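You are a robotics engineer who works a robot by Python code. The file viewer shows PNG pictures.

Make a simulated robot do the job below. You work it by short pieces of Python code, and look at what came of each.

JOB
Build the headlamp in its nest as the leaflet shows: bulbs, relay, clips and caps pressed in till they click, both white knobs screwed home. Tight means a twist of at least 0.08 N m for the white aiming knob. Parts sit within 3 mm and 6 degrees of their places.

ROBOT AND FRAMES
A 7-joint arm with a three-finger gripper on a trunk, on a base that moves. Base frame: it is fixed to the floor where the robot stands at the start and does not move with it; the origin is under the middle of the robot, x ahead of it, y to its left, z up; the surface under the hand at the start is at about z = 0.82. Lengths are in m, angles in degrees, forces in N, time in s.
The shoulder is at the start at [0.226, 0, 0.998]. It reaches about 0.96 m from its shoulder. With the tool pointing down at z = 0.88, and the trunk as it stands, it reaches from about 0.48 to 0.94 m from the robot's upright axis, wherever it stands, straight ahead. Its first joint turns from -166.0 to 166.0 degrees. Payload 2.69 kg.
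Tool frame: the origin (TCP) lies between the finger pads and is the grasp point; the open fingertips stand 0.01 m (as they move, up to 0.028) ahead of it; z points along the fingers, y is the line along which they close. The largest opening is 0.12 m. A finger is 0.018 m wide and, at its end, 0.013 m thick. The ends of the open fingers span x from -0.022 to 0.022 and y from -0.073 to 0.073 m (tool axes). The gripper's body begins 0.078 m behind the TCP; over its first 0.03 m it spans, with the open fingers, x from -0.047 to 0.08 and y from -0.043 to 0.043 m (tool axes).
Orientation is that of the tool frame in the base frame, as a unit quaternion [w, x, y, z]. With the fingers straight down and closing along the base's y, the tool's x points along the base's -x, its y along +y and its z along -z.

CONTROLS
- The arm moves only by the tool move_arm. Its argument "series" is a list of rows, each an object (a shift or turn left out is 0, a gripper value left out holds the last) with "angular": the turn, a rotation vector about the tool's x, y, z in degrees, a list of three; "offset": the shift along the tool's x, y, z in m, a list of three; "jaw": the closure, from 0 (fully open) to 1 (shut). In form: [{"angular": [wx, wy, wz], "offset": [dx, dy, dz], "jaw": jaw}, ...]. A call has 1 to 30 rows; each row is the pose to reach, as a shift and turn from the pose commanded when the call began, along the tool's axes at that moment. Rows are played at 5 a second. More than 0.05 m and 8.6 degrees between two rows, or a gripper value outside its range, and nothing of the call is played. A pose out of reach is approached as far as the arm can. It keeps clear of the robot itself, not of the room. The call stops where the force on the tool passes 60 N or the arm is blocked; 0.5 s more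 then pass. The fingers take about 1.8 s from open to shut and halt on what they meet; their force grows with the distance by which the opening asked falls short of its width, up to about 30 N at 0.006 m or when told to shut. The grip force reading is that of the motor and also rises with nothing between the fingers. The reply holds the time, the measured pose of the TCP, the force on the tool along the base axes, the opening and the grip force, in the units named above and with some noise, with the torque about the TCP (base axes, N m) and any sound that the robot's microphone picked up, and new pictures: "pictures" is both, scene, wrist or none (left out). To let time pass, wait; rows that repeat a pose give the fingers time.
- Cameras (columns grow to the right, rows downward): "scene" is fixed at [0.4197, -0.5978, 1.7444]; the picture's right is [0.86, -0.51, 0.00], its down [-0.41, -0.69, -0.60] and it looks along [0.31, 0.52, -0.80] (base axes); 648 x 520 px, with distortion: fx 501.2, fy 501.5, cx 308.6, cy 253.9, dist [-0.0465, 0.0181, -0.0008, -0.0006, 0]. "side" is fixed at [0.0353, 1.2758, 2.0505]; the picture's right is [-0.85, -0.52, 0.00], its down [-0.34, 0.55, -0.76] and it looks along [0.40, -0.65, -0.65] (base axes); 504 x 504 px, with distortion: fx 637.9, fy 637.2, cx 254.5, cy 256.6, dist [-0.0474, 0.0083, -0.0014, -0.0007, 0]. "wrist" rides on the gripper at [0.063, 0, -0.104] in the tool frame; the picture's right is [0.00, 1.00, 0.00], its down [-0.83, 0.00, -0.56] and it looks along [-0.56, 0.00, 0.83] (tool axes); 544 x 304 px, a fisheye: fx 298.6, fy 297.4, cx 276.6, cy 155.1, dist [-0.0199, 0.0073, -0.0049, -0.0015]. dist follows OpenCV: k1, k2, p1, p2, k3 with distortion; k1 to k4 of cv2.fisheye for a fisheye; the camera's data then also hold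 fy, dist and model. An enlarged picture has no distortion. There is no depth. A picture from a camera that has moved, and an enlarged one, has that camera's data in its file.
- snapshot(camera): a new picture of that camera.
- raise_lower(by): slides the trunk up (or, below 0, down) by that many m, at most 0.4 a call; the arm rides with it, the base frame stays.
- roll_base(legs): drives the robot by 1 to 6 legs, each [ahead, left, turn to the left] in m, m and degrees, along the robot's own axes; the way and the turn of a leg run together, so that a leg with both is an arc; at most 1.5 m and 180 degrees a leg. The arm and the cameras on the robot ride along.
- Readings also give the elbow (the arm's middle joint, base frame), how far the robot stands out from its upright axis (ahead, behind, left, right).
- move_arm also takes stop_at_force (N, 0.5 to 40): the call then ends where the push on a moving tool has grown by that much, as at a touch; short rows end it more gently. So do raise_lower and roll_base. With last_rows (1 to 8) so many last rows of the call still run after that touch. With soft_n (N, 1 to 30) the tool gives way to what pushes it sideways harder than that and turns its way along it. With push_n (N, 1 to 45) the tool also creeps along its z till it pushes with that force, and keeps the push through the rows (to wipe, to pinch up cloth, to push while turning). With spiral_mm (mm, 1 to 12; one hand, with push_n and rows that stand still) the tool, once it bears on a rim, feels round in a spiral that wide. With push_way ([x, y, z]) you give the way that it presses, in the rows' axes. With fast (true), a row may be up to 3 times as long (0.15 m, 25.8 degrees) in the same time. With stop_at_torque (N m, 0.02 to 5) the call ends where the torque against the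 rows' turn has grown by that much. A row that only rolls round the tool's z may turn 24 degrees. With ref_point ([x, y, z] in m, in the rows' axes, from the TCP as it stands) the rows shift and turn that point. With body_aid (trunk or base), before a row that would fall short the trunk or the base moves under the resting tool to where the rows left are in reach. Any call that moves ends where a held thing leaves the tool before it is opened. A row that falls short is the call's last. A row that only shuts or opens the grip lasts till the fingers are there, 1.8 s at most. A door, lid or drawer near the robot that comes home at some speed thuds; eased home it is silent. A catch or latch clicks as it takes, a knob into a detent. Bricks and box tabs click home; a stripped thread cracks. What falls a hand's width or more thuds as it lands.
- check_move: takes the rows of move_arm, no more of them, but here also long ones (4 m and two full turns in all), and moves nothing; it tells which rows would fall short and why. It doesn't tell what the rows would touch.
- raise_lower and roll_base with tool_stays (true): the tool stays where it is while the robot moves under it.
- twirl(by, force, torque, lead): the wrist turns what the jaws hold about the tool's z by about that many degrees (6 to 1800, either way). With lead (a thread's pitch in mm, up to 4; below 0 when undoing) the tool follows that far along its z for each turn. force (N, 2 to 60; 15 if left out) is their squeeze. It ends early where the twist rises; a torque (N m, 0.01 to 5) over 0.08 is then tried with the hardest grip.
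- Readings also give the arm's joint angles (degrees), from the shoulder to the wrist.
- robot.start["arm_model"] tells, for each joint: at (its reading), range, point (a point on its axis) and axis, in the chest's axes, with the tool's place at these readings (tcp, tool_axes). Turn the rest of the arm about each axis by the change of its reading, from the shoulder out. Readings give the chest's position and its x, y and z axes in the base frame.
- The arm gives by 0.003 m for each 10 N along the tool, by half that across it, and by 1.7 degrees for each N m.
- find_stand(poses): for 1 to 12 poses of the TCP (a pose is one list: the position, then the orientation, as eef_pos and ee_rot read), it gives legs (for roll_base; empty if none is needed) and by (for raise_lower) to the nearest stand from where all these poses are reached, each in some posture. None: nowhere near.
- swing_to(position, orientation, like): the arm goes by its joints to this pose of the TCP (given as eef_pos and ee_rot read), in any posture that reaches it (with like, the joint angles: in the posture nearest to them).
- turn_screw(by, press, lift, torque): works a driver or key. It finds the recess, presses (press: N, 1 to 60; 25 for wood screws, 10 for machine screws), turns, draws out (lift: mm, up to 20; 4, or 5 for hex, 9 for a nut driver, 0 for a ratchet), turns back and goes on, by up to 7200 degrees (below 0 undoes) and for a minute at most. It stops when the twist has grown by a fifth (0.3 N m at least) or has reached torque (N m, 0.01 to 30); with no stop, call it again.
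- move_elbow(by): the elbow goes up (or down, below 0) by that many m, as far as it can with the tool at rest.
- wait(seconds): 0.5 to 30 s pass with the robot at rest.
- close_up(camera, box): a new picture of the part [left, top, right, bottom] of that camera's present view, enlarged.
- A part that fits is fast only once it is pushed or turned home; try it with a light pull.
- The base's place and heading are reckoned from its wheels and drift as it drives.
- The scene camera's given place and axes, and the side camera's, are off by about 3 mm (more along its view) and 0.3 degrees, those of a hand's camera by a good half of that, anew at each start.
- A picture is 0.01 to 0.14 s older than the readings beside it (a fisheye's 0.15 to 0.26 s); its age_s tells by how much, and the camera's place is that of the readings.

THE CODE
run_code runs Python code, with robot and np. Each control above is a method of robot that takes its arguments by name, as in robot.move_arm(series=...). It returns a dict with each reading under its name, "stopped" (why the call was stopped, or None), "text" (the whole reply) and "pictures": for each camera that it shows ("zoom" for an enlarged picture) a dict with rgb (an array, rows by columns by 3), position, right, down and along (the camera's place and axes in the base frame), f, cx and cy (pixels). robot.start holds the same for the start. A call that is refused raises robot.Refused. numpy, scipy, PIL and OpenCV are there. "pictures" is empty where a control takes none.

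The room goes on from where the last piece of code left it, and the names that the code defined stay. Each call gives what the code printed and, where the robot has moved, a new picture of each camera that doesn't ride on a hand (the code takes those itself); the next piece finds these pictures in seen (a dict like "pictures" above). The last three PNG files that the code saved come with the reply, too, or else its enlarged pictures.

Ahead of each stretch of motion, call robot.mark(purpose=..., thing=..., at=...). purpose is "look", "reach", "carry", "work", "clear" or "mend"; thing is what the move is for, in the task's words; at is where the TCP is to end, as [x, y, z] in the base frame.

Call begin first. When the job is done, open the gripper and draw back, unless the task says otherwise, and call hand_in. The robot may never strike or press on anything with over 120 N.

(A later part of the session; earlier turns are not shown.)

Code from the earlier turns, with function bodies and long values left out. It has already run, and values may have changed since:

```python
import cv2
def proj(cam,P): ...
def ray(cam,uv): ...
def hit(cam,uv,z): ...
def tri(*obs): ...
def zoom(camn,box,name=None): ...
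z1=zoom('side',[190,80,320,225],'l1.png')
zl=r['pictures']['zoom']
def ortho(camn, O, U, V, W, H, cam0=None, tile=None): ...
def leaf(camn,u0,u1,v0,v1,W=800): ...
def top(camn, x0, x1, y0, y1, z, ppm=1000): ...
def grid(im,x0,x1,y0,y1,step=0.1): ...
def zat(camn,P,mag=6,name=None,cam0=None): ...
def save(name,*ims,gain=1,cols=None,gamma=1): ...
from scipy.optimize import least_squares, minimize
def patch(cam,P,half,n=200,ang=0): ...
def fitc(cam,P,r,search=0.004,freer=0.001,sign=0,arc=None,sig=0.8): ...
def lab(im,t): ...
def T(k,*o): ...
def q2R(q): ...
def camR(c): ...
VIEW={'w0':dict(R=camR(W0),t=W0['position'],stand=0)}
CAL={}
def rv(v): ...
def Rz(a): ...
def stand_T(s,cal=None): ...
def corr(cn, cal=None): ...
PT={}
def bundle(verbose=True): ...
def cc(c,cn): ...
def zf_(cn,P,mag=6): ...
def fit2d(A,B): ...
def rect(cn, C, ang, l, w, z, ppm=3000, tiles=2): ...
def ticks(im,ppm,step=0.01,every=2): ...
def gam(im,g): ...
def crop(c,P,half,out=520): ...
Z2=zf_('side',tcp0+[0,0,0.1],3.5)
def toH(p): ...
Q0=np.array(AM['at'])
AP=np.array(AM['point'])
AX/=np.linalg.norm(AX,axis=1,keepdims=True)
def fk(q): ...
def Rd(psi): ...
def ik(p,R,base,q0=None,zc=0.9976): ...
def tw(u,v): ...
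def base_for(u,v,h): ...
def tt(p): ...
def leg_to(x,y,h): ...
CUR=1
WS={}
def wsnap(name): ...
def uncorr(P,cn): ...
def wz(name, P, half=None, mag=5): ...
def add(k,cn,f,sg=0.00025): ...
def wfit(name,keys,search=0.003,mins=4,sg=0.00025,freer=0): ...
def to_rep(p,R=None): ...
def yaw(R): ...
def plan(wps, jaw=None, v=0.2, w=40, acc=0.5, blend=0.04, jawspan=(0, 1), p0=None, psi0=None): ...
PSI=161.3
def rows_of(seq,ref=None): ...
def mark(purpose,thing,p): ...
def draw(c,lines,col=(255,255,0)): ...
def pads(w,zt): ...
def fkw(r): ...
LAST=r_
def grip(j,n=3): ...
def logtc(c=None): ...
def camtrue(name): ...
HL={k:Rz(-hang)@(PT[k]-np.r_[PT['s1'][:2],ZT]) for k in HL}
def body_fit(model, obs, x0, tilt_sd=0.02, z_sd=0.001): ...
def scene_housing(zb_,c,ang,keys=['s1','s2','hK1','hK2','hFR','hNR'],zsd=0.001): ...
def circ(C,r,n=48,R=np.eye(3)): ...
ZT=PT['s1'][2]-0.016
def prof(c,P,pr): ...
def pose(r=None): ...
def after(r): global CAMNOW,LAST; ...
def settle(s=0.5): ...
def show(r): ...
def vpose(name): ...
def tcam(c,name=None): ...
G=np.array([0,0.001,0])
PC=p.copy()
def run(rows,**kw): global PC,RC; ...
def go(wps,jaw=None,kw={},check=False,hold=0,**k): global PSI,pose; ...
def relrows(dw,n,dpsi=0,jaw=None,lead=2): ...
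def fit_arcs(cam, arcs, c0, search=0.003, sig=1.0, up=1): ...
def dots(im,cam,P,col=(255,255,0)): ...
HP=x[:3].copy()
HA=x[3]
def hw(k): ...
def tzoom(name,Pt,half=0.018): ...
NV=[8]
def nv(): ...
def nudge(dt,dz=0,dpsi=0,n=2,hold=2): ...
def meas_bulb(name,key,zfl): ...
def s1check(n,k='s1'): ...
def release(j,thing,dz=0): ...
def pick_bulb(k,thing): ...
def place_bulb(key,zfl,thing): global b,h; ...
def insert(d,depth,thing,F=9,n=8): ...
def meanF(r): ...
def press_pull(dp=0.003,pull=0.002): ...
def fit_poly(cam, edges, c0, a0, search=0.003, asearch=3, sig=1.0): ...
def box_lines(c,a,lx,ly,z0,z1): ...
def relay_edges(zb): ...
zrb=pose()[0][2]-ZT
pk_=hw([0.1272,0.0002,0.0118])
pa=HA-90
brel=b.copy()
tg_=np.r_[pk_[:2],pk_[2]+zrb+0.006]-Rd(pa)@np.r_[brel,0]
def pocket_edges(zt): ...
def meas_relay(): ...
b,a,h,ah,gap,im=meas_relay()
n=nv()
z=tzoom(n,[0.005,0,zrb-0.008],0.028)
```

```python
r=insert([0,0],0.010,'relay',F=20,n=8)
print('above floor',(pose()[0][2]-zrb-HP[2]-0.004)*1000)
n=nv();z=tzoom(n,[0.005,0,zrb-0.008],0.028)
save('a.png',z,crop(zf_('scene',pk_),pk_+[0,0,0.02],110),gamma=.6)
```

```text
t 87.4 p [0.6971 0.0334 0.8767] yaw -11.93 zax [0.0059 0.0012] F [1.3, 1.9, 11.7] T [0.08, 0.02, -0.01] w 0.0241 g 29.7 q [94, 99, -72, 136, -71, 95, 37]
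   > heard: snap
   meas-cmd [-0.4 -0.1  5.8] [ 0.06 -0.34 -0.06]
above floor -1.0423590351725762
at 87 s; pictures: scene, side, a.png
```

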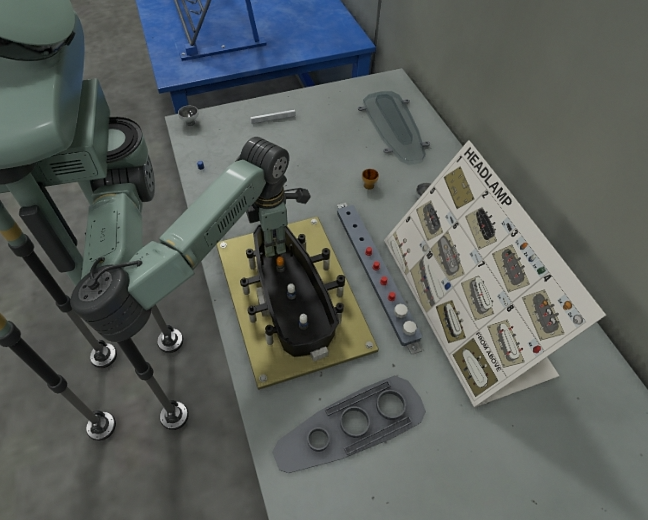

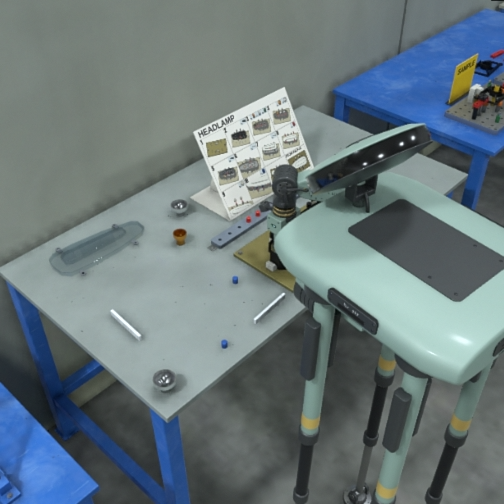

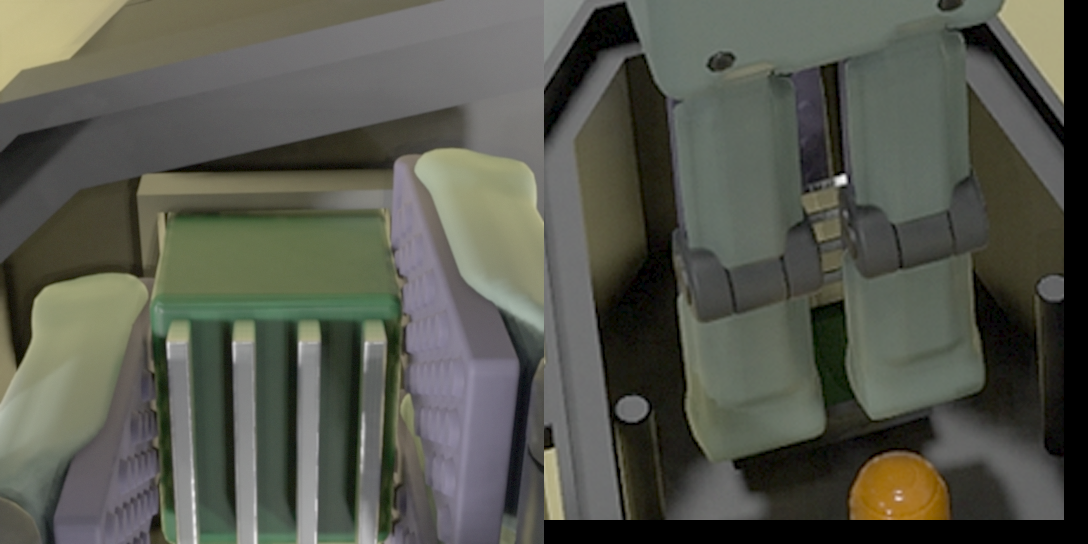

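```python
r=run([dict(offset=[0,0,-z]) for z in(0.004,0.0072,0.0072,0.0072)]);print(meanF(r))
PC=pose()[0].copy()+[0,0,0.0012]
ar=PT['ar'];print(ar,ar[2]-ZT,PT['cr0'],PT['cr1'])
def profile_im(c,P,pr):
    return draw(c,[circ(np.r_[P[:2],ZT+z],r) for r,z in pr])
pr=[(0.0197,0.040),(0.0197,0.032),(0.0125,0.0)];pr2=[(0.0272,0.040),(0.0272,0.032),(0.0125,0.0)]
save('a.png',profile_im(crop(zf_('scene',ar),ar-[0,0,.02],80),ar,pr),profile_im(crop(zf_('side',ar),ar-[0,0,.02],65),ar,pr),profile_im(crop(zf_('scene',PT['cr1']),PT['cr1']-[0,0,.02],80),PT['cr1'],pr2),profile_im(crop(zf_('side',PT['cr1']),PT['cr1']-[0,0,.02],100),PT['cr1'],pr2),cols=2,gamma=0.8)
```

```text
t 88.3 p [0.6979 0.0331 0.8789] yaw -11.95 zax [0.0027 0.0038] F [0.0, 1.1, -2.9] T [0.06, 0.02, -0.1] w 0.0241 g 29.7 q [94, 99, -72, 135, -71, 96, 37]
   > mean force: [-1.11, 1.13, -2.36]
   meas-cmd [ 0.6 -0.3 -0.3] [ 0.2  -0.11 -0.06]
[-1.11, 1.13, -2.36]
[1.01149458 0.10488331 0.8601644 ] 0.039712967863215654 [ 1.098991   -0.01122574  0.86057136] [0.71233186 0.57207194 0.86057246]
at 88 s; pictures: scene, side, a.png
```

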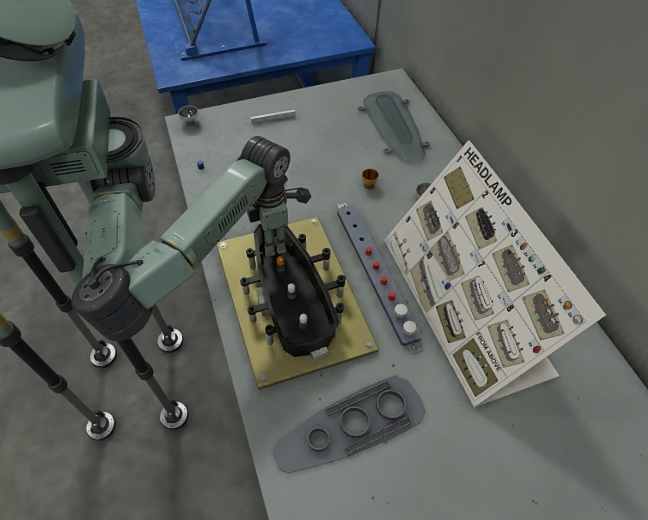

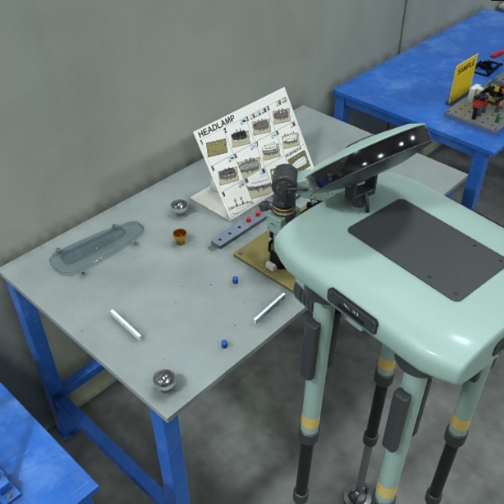

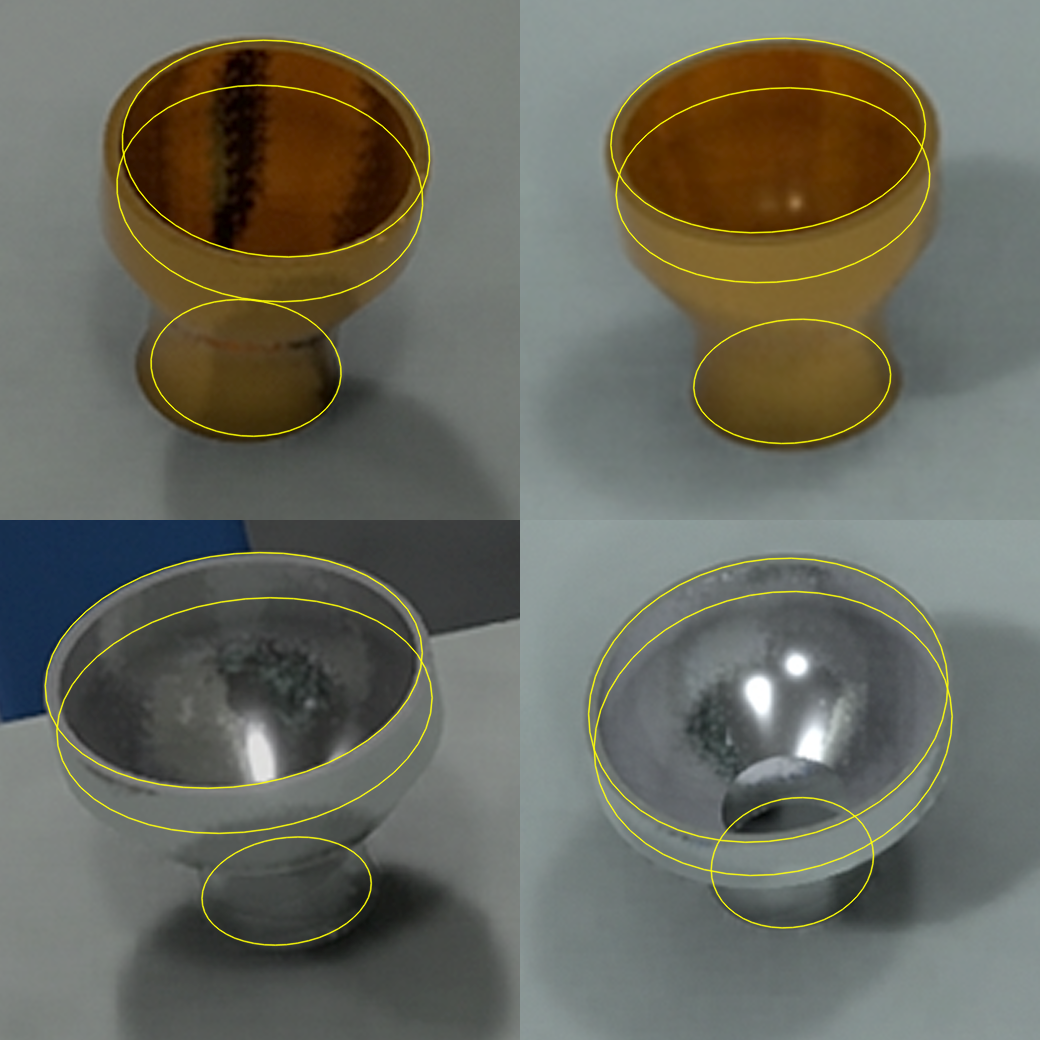

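```python
release(0.755,'relay',0.001)
pa=HA-90
def to_reflector(P,thing,jaw,psi,via=[]):
    tg_=np.r_[P[:2],0.898]-Rd(psi)@G
    mark('reach',thing,np.r_[tg_[:2],ZT+0.053])
    go([(np.r_[PC[:2],0.95],PSI)]+via+[(np.r_[tg_[:2],0.945],psi),(tg_,psi)],jaw=jaw,jawspan=(0.35,0.75),blend=0.03,hold=2,check=True,v=0.22)
def meas_rim(P,ro,ri,c0=None,zr=None,arc=(-180,178)):
    n=nv();p,R=vpose(n);st=R.T@(np.r_[P[:2],ZT+0.040]-p) if zr is None else np.r_[c0,zr];z=tzoom(n,st,ro*1.6)
    b,sb,A=fit_arcs(z,[(ro,st[2])+arc,(ri,st[2])+arc],st,0.003)
    print('rim',(b*1000).round(2),round(sb,1),'pred',(st*1000).round(2));return n,b,st,dots(z['rgb'],z,A)
to_reflector(ar,'amber reflector',0.52,pa)
n,b,st,im=meas_rim(ar,0.0208,0.019)
save('a.png',im,gam(crop(zf_('scene',pk_),pk_+[0,0,0.02],110)['rgb'],.6))
```

```text
t 88.9 p [0.6976 0.0317 0.8787] yaw -12.03 zax [0.0018 0.0021] F [0.3, -0.5, -0.3] T [0.02, 0.01, 0.03] w 0.0292 g 0.1 q [94, 99, -72, 135, -71, 96, 37]
   meas-cmd [-0.4 -1.5 -0.4] [ 0.07 -0.04 -0.14]
14 every row is in reach
t 91.9 p [1.0131 0.1057 0.8988] yaw -11.29 zax [-0.0029 -0.0015] F [0.2, 0.0, -0.2] T [-0.01, 0.03, 0.0] w 0.0579 g 0.1 q [40, 107, -89, 84, -73, 93, 38]
   > mean force: [0.0, -0.2, -0.32]
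   meas-cmd [ 1.4 -0.2  0.8] [-0.09  0.16  0.2 ]
rim [-1.88 -0.41] 4.0 pred [-1.32  1.03 38.31]
at 92 s; pictures: scene, side, a.png
```

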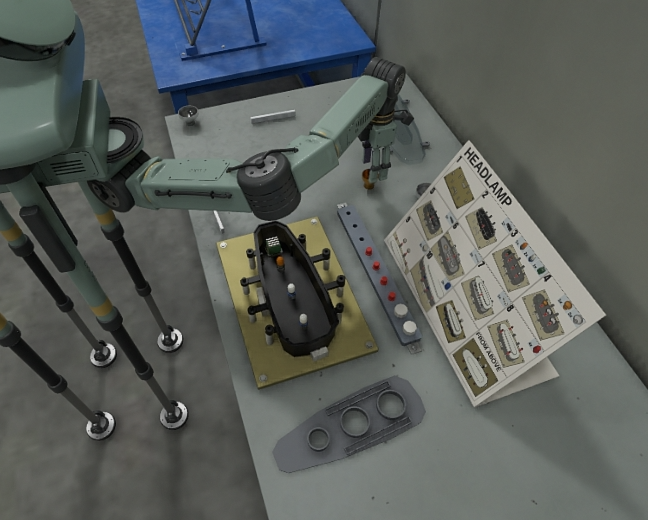

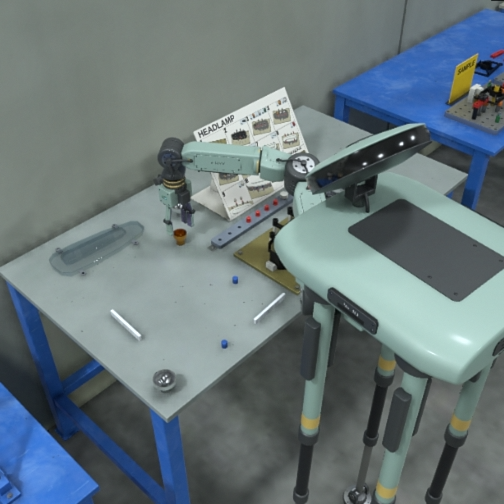

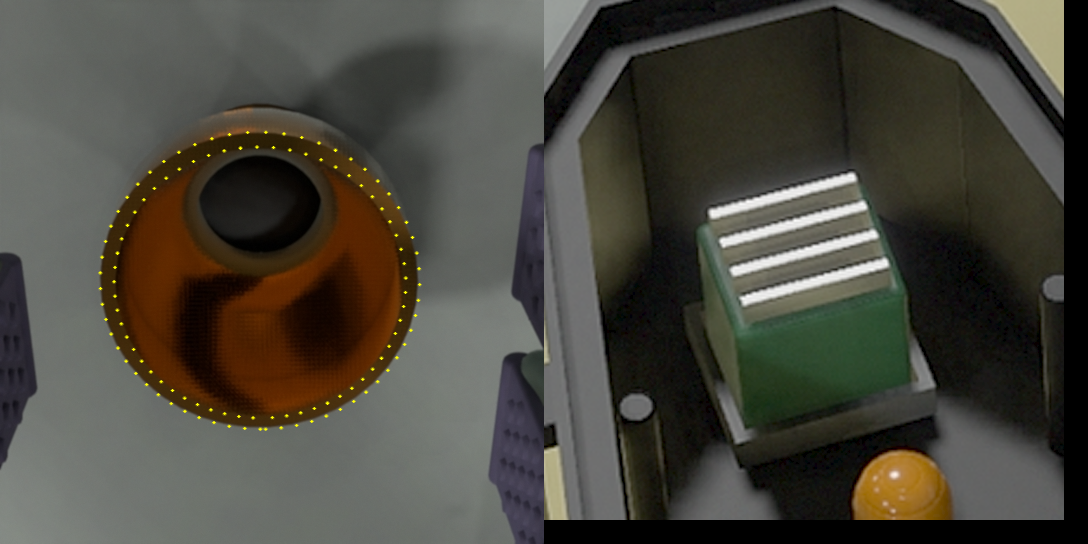

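```python
def grasp_rim(n,b,st,ro,ri):
    p,R=vpose(n);dw=R@np.r_[b-[-0.001,0.0009],st[2]]+[0,0,0.013]
    run(relrows(dw,4));grip(1.0)
    zr=pose()[0][2]-ZT-0.040;n,b,st,im=meas_rim(None,ro,ri,c0=[-0.001,0.001],zr=zr);return b,zr,im
b,zr,im=grasp_rim(n,b,st,0.0208,0.0187);print(zr)
x,ims=scene_housing(ZT+0.012,HP,HA,keys=['hK1','hK2','hFL','hFR','hNL','hNR'],zsd=1e-5)
def housing_scene(keys=['hK1','hK2','hFL','hFR','hNL','hNR'],upd=True):
    global HP,HA
    obs=[];ims=[]
    for k in keys:
        P=hw(k);f=fitc(zf_('scene',P),P,0.0085 if k[1]=='K' else 0.0078,search=0.0025,sign=0,freer=0.0004);ims.append(lab(gam(f['im'],.6),k+' %.1f %.2f'%(f['s'],f['r']*1000)));obs.append((k,f))
    x,e=body_fit(HL,obs,np.r_[HP,HA],z_sd=1e-5,tilt_sd=1e-4);print('housing',x[:3].round(4),round(x[3],2),e.round(2))
    if upd and e.max()<0.5:HP=x[:3].copy();HA=x[3]
    return ims
save('a.png',im);save('b.png',*housing_scene())
```

```text
t 93.1 p [1.0107 0.1069 0.8724] yaw -11.25 zax [-0.0041 -0.002 ] F [0.0, 0.3, -0.4] T [-0.03, -0.02, 0.03] w 0.0579 g 0.2 q [40, 105, -90, 86, -75, 91, 39]
   meas-cmd [-0.6 -0.3 -0.4] [-0.1   0.21  0.21]
t 94.5 p [1.0107 0.1069 0.8726] yaw -11.26 zax [-0.0037 -0.0021] F [-0.3, -0.1, -0.5] T [-0.01, -0.03, -0.04] w 0.0406 g 29.8 q [40, 105, -90, 86, -75, 91, 39]
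   > mean force: [0.19, -0.14, -0.05]
   meas-cmd [-0.4 -0.3 -0.2] [-0.09  0.16  0.17]
rim [0.28 1.31] 4.7 pred [-1.    1.   12.15]
0.012153697074820204
housing [ 0.6742 -0.092   0.8325] 79.07 [-0.25 -0.32] [0.91 0.37 0.15 0.53 0.08]
housing [ 0.6739 -0.0918  0.8325] 79.28 [0.03 0.18 0.11 0.2  0.11 0.12]
at 95 s; pictures: scene, side, a.png, b.png
```

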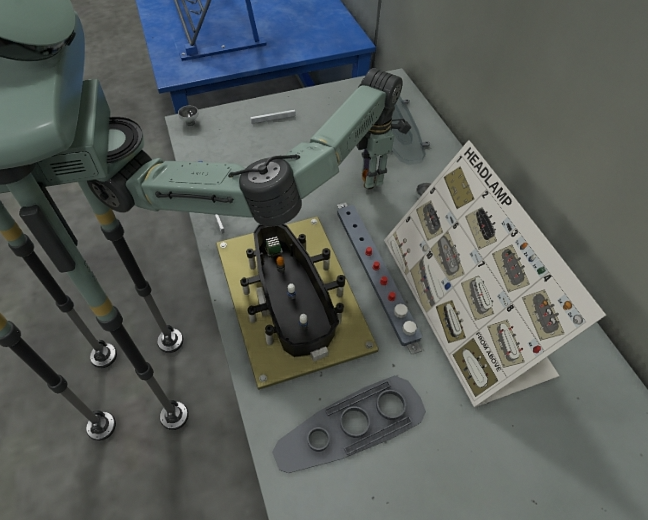

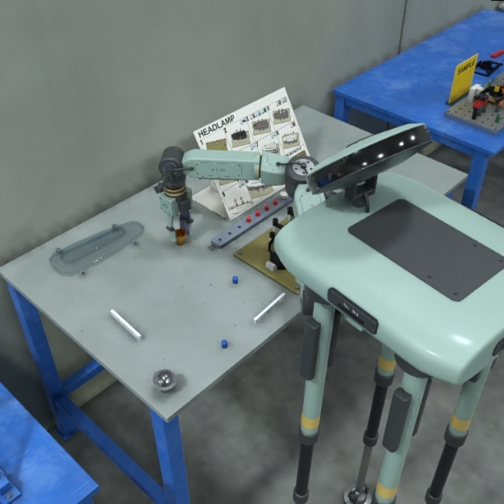

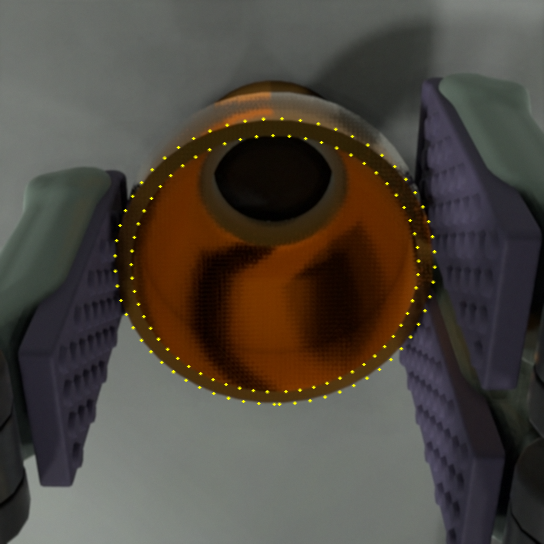

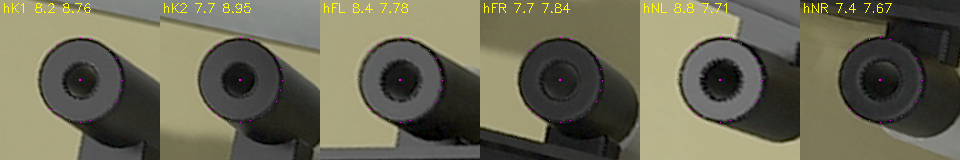

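```python
def carry_reflector(key,b,zr,thing,psi,via=[]):
    s=hw(key);zb=zr+0.040
    tg_=np.r_[s[:2],HP[2]+0.045+0.005+zb]-Rd(psi)@np.r_[b,0]
    mark('carry',thing,np.r_[tg_[:2],HP[2]+0.004+zb])
    go([(np.r_[PC[:2],0.965],PSI)]+via+[(np.r_[tg_[:2],0.968],psi),(tg_,psi)],blend=0.025,hold=3,check=True,acc=0.4,v=0.22)
pa=HA-90
carry_reflector('s0',b,zr,'amber reflector',pa)
n=nv();save('a.png',zoom('wrist',[150,0,450,300]),zat('scene',hw('s0')+[0,0,0.04]),gamma=.7)
```

```text
17 every row is in reach
t 98.0 p [ 0.6887 -0.0177  0.9325] yaw -10.89 zax [-0.0006 -0.0004] F [-0.5, -0.9, -0.3] T [0.03, -0.05, -0.01] w 0.0406 g 28.7 q [98, 104, -68, 126, -65, 98, 25]
   > mean force: [-0.36, 0.21, -0.07]
   meas-cmd [ 1.  -0.  -2.1] [-0.02  0.04 -0.17]
at 98 s; pictures: scene, side, a.png
```

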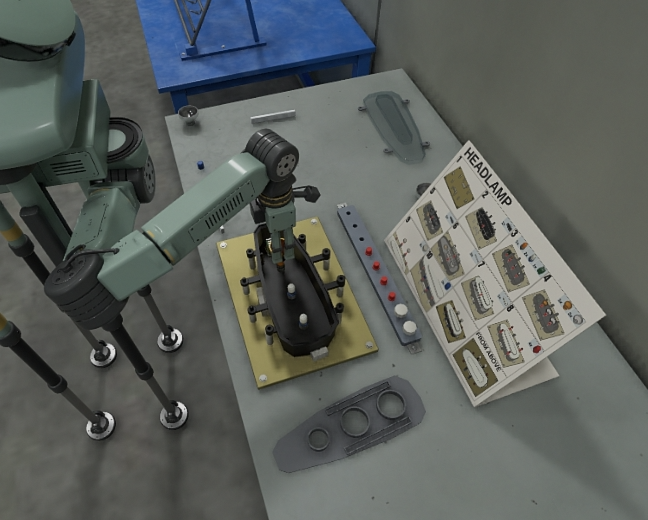

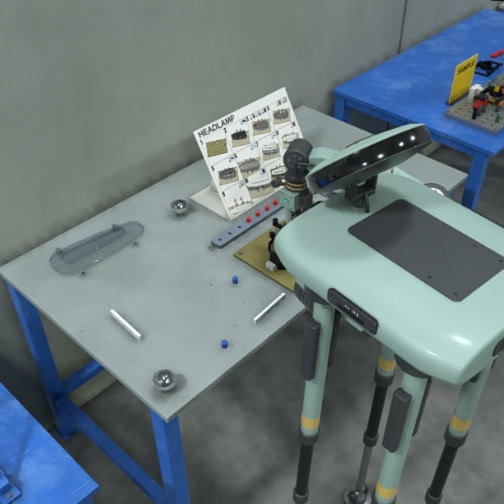

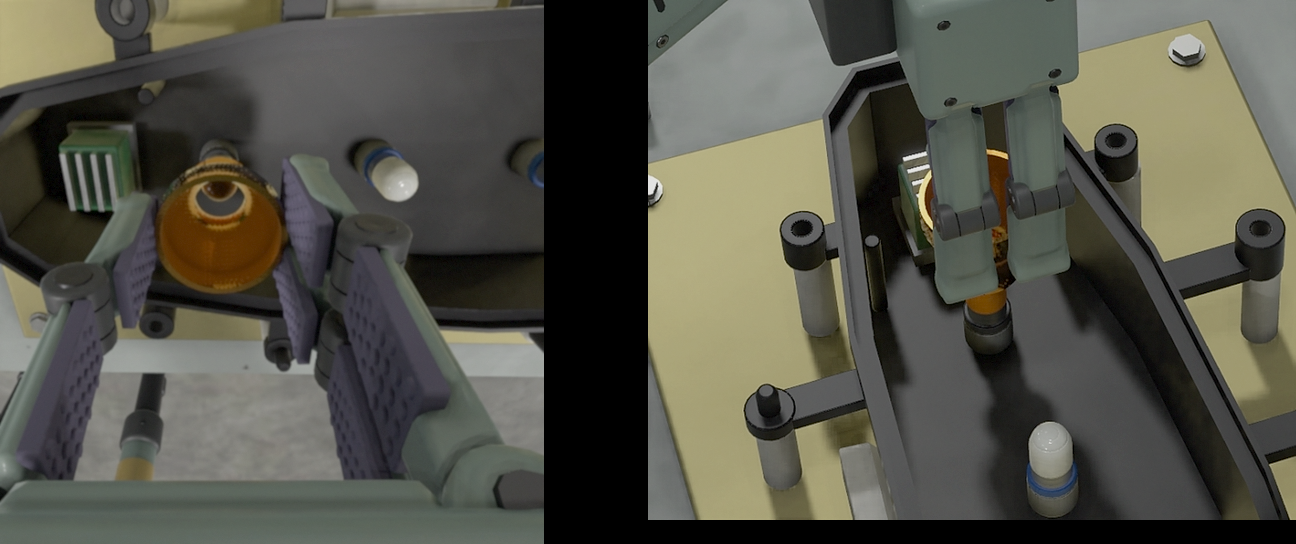

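```python
def locate(name,feats,search=0.0035,mins=5):
    # feats: list of (label, world point, [(r,sign),...]); refines this view's pose
    obs=[];ims=[]
    for k,P,rs in feats:
        z=wz(name,P,half=max(r for r,s in rs)*1.5+search)
        if z is None:continue
        b,sb,A=fit_arcs(z,[(r,P[2],-180,177,s) for r,s in rs],P,search)
        C=np.r_[b,P[2]];ims.append(lab(cv2.resize(dots(gam(z['rgb'],.7),z,A),(272,272),interpolation=cv2.INTER_AREA),'%s %.1f'%(k,sb)))
        if sb>mins:obs.append((k,P,z['position'],(C-z['position'])/np.linalg.norm(C-z['position'])))
    if not obs: print('nothing located');return ims
    v=VIEW[name];Rs,ts=stand_T(v['stand']);c=Rs@(v['t']+0.12*v['R'][:,2])+ts
    def res(x):
        R=rv(x[3:]);e=[]
        for k,P,o,d in obs:
            w=P-(R@(o-c)+c+x[:3]);d=R@d;e.append((w-d*(w@d))/0.0002)
        return np.r_[np.ravel(e),x[:2]/0.0015,x[2]/0.001,x[3:]/0.003]
    o=least_squares(res,np.zeros(6),x_scale=1e-3,loss='soft_l1',f_scale=2)
    CAL[('n',name)]=CAL.get(('n',name),np.zeros(6))+np.r_[Rs.T@o.x[:3],Rs.T@o.x[3:]]
    print('view shift',(o.x[:3]*1000).round(2),np.degrees(o.x[3:]).round(2),{k[0]:round(e,2) for k,e in zip(obs,np.linalg.norm(o.fun[:-6].reshape(-1,3),axis=1)*0.2)})
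    return ims
def ears(keys): return [(k,hw(k),[(0.0089 if k[1]=='K' else 0.0078,0)]+[(0.0034,0)]) for k in keys]
ims=locate(n,ears(['hFL','hNL']),mins=4)
p,R=vpose(n);z=tzoom(n,np.r_[b,zr],0.033);b,sb,A=fit_arcs(z,[(0.0208,zr,-180,178),(0.0187,zr,-180,178)],b,0.002)
s=hw('s0');st=R.T@(s-p);print('rim',b*1000,'socket',st*1000)
def foot_err(p,R,b,zr,s): return (s-(p+R@np.r_[b,zr+0.04]))
print(foot_err(p,R,b,zr,s)*1000)
save('a.png',*ims,draw(z,[circ(np.r_[b,zr+0.04],0.0135),circ(np.r_[b,zr],0.0208),circ(st+[0,0,0.012],0.009)]))
```

```text
view shift [-0.86 -0.43  0.22] [-0.    0.01  0.01] {'hNL': np.float64(0.02)}
rim [0.24864618 1.28792297] socket [ 0.10783857  0.84537513 84.30034128]
[ -0.08321519   0.44945284 -32.14674908]
at 98 s; pictures: a.png
```

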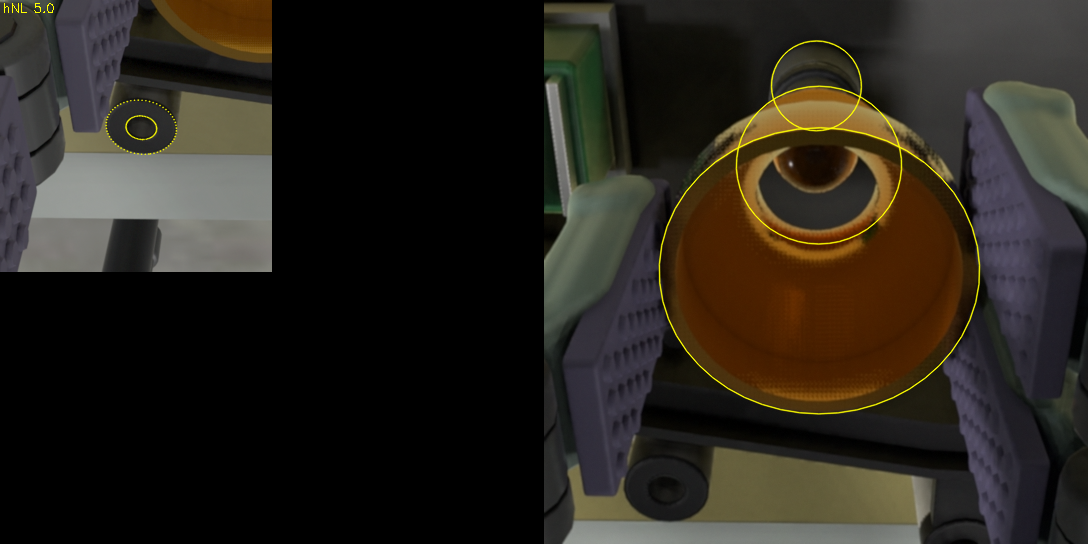

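```python
def lower_reflector(e,F=4):
    dw=np.r_[e[:2],e[2]-0.012-0.003];r=run(relrows(dw,10,lead=4),stop_at_force=F)
    print('foot above floor',(pose()[0][2]-zr-0.04-HP[2]-0.004)*1000);return r
r=lower_reflector(foot_err(p,R,b,zr,s))
n=nv();save('a.png',tzoom(n,np.r_[b,zr],0.04),zat('scene',hw('s0')+[0,0,0.03]),gamma=.7)
```

```text
t 100.8 p [ 0.6876 -0.0165  0.889 ] yaw -10.84 zax [-0.0001 -0.0007] F [0.1, 0.4, 0.6] T [0.04, 0.01, -0.02] w 0.0406 g 29.1 q [99, 102, -73, 130, -70, 95, 26]
   > stopped in row 10: the force on the tool changed by as much as was asked; the commanded pose now lies on the row's line, as far along as the tool got
   meas-cmd [0. 0. 0.] [-0.03 -0.   -0.09]
foot above floor 0.39182980500463216
at 101 s; pictures: scene, side, a.png
```

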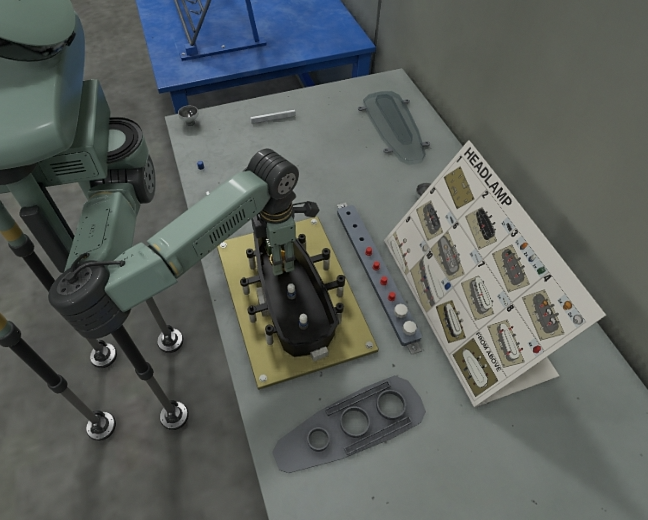

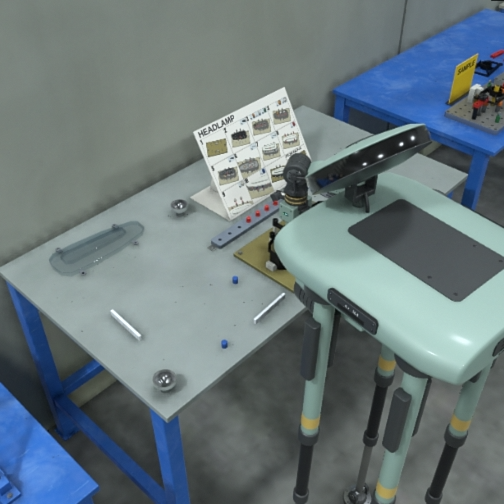

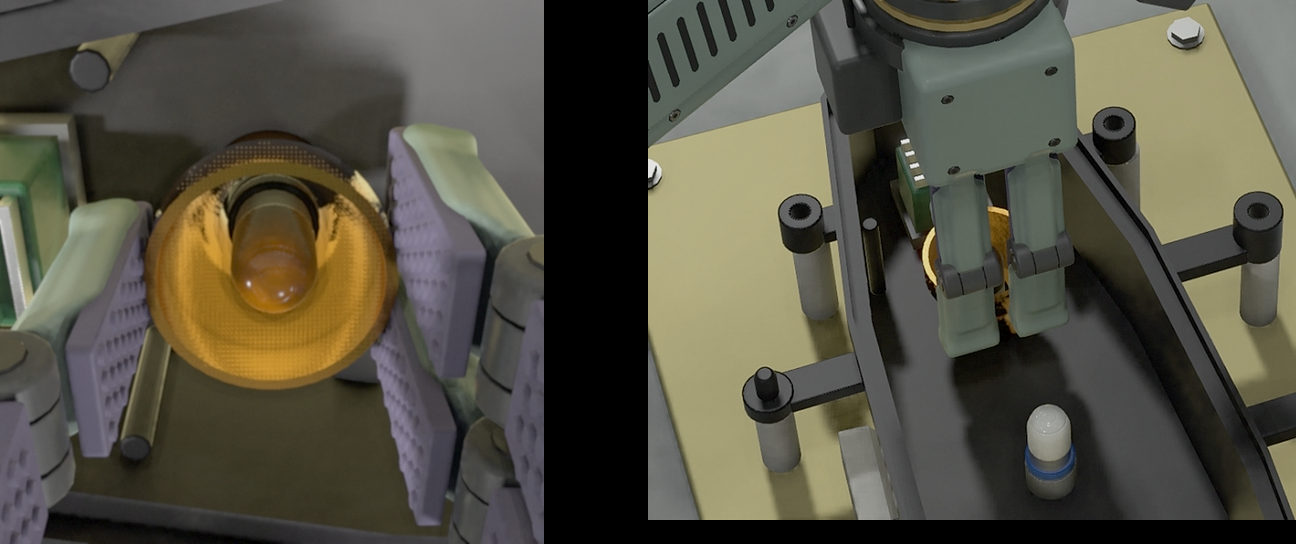

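```python
zlc,z1c=cc(zl,'scene'),cc(z1,'side')
TLc=tri((zlc,(302,20)),(z1c,(39,181)))[0];BLc=tri((zlc,(146,205)),(z1c,(164,489)))[0];TRc=tri((zlc,(559,343)),(z1c,(354,25)))[0];print(TLc,BLc,TRc)
def armframes(q,chest,Rc):
    R=np.eye(3);t=np.zeros(3);P=[];A=[]
    for i in range(7):
        P.append(R@AP[i]+t);A.append(R@AX[i])
        Ri=rv(AX[i]*np.radians(q[i]-Q0[i]));t=R@(AP[i]-Ri@AP[i])+t;R=R@Ri
    return np.array(P)@Rc.T+chest,np.array(A)@Rc.T
def chest(r=None):
    r=r or LAST;Rs,ts=stand_T(CUR);return Rs@np.array(r['chest position'])+ts,Rs@np.array(r['chest axes']).T
def cyl(c,ax,r,offs):
    e1=np.cross(ax,[0,0,1.]);e1/=np.linalg.norm(e1);Rm=np.stack([e1,np.cross(ax,e1),ax],1);return [circ(c+ax*o,r,R=Rm) for o in offs]
Pj,Aj=armframes(np.array(LAST['joint angles']),*chest());print(Pj[5],Aj[5])
L=cyl(Pj[5],Aj[5],0.045,[-0.04,0.04])+[[Pj[5]-Aj[5]*0.07,Pj[5]+Aj[5]*0.07],[Pj[3],Pj[5]]]
zs=zf_('scene',Pj[5]-[0.05,0,0],3)
Ps,As=armframes(np.array(robot.start['joint angles']),np.array(robot.start['chest position']),np.eye(3))
L2=cyl(Ps[5],As[5],0.045,[-0.04,0.04])+[[Ps[5]-As[5]*0.07,Ps[5]+As[5]*0.07],[Ps[3],Ps[5]]]
save('a.png',draw(zs,L),draw(Z2,L2))
bs=np.array(LAST['robot x, y, heading'])+[0.005,0.0035,0]
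for zz in(0.873,0.90,0.95):
    q,e,pts=ik(np.r_[PT['cr0'][:2],zz],Rd(-11),bs,np.array([20,106,-100,50,-72,92,10.]));Pj_,Aj_=armframes(q,*chest());print(q.round(0),Pj_[3].round(3),Pj_[5].round(3),Aj_[5].round(2),'corner along j6 axis',(TLc-Pj_[5])@Aj_[5],'dist',np.linalg.norm(TLc-Pj_[5]))
```

```text
[ 1.0842 -0.0936  1.0856] [ 0.9402 -0.0623  0.8229] [ 0.9982 -0.5047  1.0851]
[ 0.68753547 -0.01736819  1.12544793] [-0.25563056  0.96676016 -0.00174001]
[  24.  109. -113.   44.  -60.   88.    8.] [0.741 0.039 1.103] [ 1.1  -0.01  1.11] [ 0.05  1.   -0.  ] corner along j6 axis -0.08401240030366229 dist 0.08818752710201284
[  23.  110. -110.   41.  -62.   92.    7.] [0.743 0.045 1.108] [ 1.1   -0.01   1.137] [ 0.07  1.   -0.  ] corner along j6 axis -0.08414172339989823 dist 0.09914128992782544
[  20.  110. -105.   33.  -66.   99.    4.] [0.752 0.063 1.116] [ 1.1   -0.01   1.187] [ 0.12  0.99 -0.  ] corner along j6 axis -0.08451919166490343 dist 0.1322073898468817
at 101 s; pictures: a.png
```

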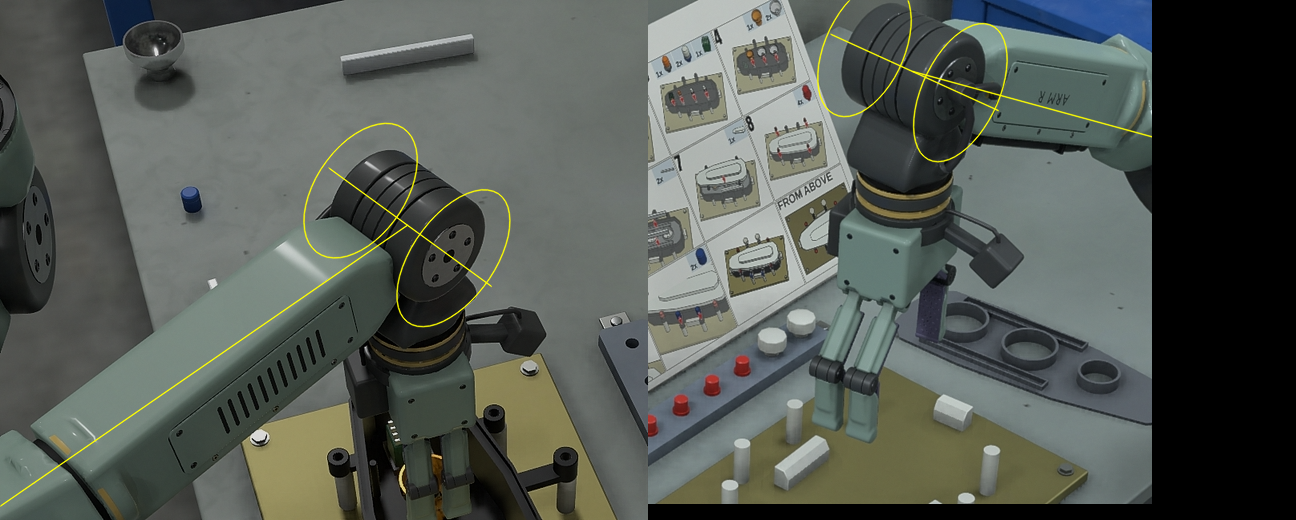

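```python
release(0.6,'amber reflector',0.0005)
via=[(np.r_[0.96,0.07,0.95],pa)]
def to_reflector(P,thing,jaw,psi,via=[],blend=0.03):
    tg_=np.r_[P[:2],0.898]-Rd(psi)@G
    mark('reach',thing,np.r_[tg_[:2],ZT+0.053])
    go([(np.r_[PC[:2],0.95],PSI)]+via+[(np.r_[tg_[:2],0.945],psi),(tg_,psi)],jaw=jaw,jawspan=(0.35,0.75),blend=blend,hold=2,check=True,v=0.22)
to_reflector(PT['cr0'],'chrome reflector',0.42,pa,via)
n,b,st,im=meas_rim(PT['cr0'],0.028,0.026)
save('a.png',im,zat('side',PT['cr0']+[0,0,0.1],3),zat('scene',hw('s0')+[0,0,0.03]))
```

```text
t 101.7 p [ 0.6876 -0.0165  0.889 ] yaw -10.84 zax [-0.0001 -0.0007] F [0.3, 0.1, -0.1] T [0.02, 0.01, 0.01] w 0.0476 g 0.2 q [99, 102, -73, 130, -70, 95, 26]
   meas-cmd [-0.   0.   0.5] [-0.03  0.   -0.08]
17 every row is in reach
t 105.2 p [ 1.0987 -0.0095  0.8983] yaw -10.80 zax [-0.0013 -0.0028] F [-0.4, -0.5, 0.6] T [-0.01, 0.01, -0.03] w 0.0689 g 0.1 q [25, 104, -95, 42, -77, 97, 9]
   > mean force: [0.13, 0.48, -0.29]
   meas-cmd [-0.5  0.8  0.3] [-0.16  0.07 -0.08]
rim [0.33 2.8 ] 3.1 pred [ 0.62  1.56 37.9 ]
at 105 s; pictures: scene, side, a.png
```

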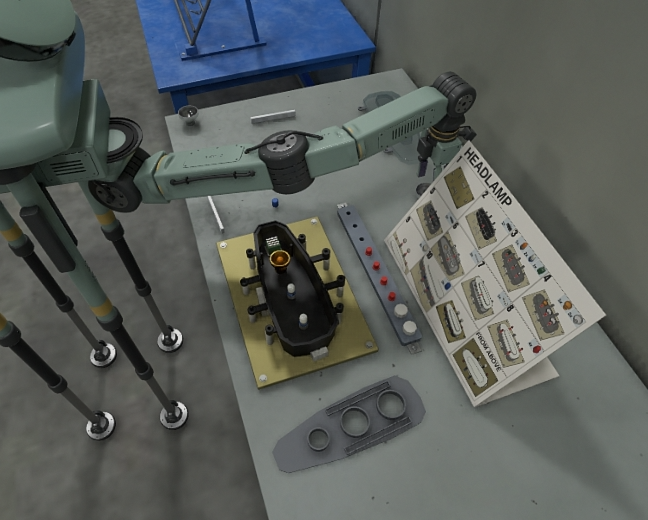

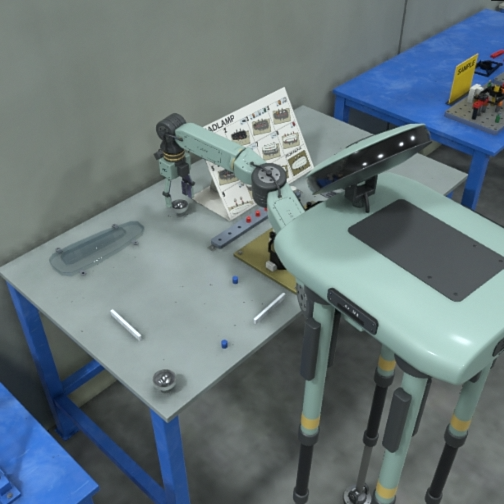

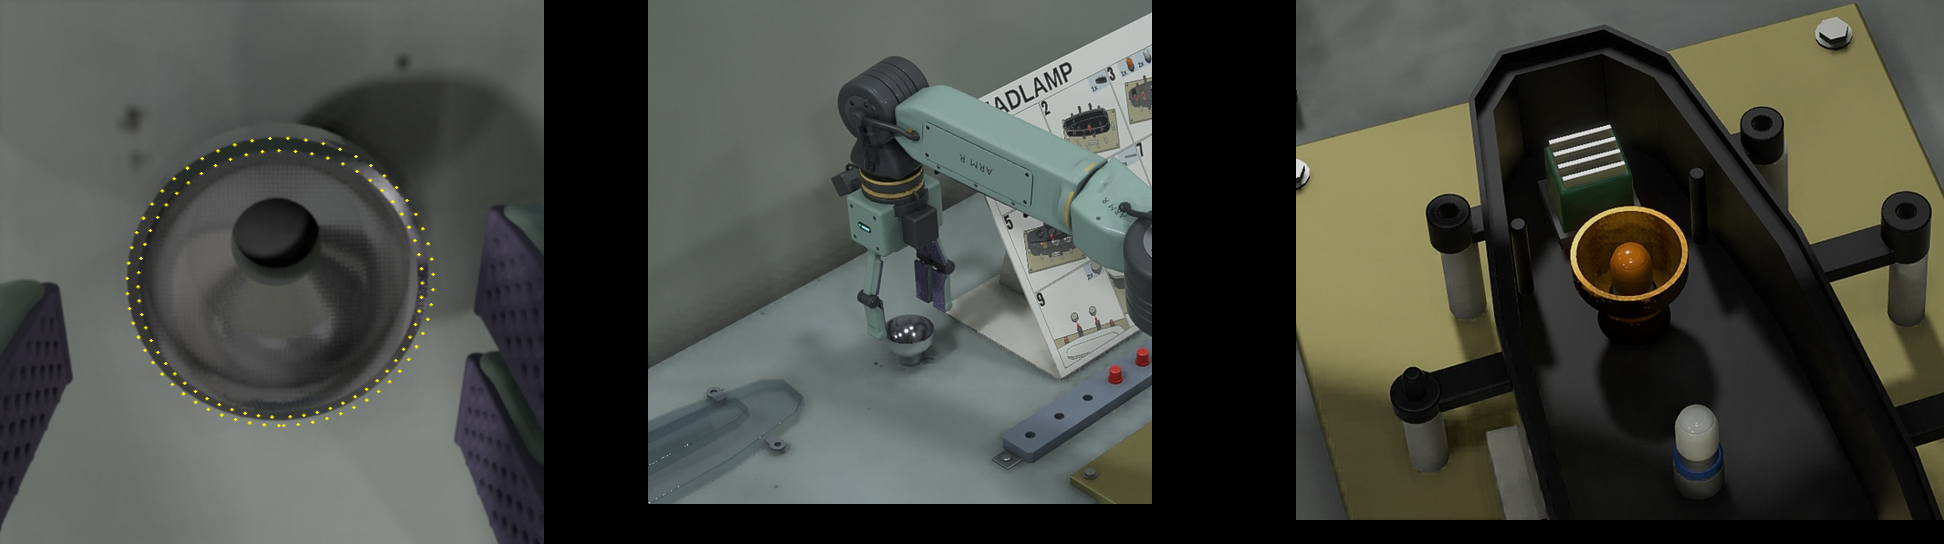

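```python
RO,RI=0.0274,0.0254
n,b,st,im0=meas_rim(PT['cr0'],RO,RI)
b,zr,im1=grasp_rim(n,b,st,RO,RI);print(zr)
housing_scene(['hK2','hFR','hNL','hNR']);pa=HA-90
assert LAST['gripper_width']>0.05
carry_reflector('s1',b,zr,'chrome reflector',pa,[(np.r_[0.96,0.06,0.968],pa)])
def check_reflector(key,keys):
    global b
    n=nv();ims=locate(n,ears(keys),mins=4)
    p,R=vpose(n);z=tzoom(n,np.r_[b,zr],0.04);b,sb,A=fit_arcs(z,[(RO,zr,-180,178),(RI,zr,-180,178)],b,0.002)
    s=hw(key);st=R.T@(s-p);e=foot_err(p,R,b,zr,s);print('rim',b*1000,'err',e*1000)
    return e,ims+[draw(z,[circ(np.r_[b,zr+0.04],0.0135),circ(np.r_[b,zr],RO),circ(st+[0,0,0.012],0.009),circ(st-[0,0,0.021],0.0075)])]
e,ims=check_reflector('s1',['hNL','hNR']);save('a.png',im0,im1,*ims,cols=3);save('b.png',WS['w%d'%NV[0]])
```

```text
rim [0.98 2.34] 4.8 pred [ 0.62  1.56 37.9 ]
t 106.5 p [ 1.1009 -0.0127  0.8737] yaw -10.78 zax [-0.0036 -0.0019] F [-0.6, -0.7, -0.7] T [-0.02, 0.01, -0.04] w 0.0689 g 0.0 q [25, 102, -96, 42, -78, 95, 9]
   meas-cmd [ 0.2 -0.7  0.5] [-0.09  0.2  -0.05]
t 107.8 p [ 1.1008 -0.0126  0.8737] yaw -10.79 zax [-0.0033 -0.0022] F [0.6, 0.6, -0.3] T [-0.02, 0.02, -0.01] w 0.0543 g 28.9 q [25, 102, -96, 43, -78, 95, 9]
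   > mean force: [-0.16, -0.07, 0.22]
   meas-cmd [ 0.1 -0.5  0.4] [-0.09  0.15 -0.05]
rim [-1.5   1.15] 4.5 pred [-1.    1.   13.23]
0.013226991696919245
housing [ 0.6738 -0.0916  0.8325] 79.29 [0.09 0.2  0.11 0.15]
19 every row is in reach
t 111.7 p [ 0.6758 -0.0924  0.9346] yaw -10.73 zax [-0.0013  0.0007] F [-0.5, 0.1, -0.2] T [0.0, 0.03, -0.01] w 0.0543 g 28.3 q [101, 104, -71, 117, -69, 100, 12]
   > mean force: [0.15, 0.09, -0.53]
   meas-cmd [ 0.3 -1.6 -1.1] [ 0.04  0.08 -0.03]
view shift [-0.51  0.56  0.36] [0.03 0.01 0.01] {'hNL': np.float64(0.02)}
rim [-1.49706107  1.096516  ] err [  0.2798465    0.96891468 -33.27617449]
at 112 s; pictures: scene, side, a.png, b.png
```

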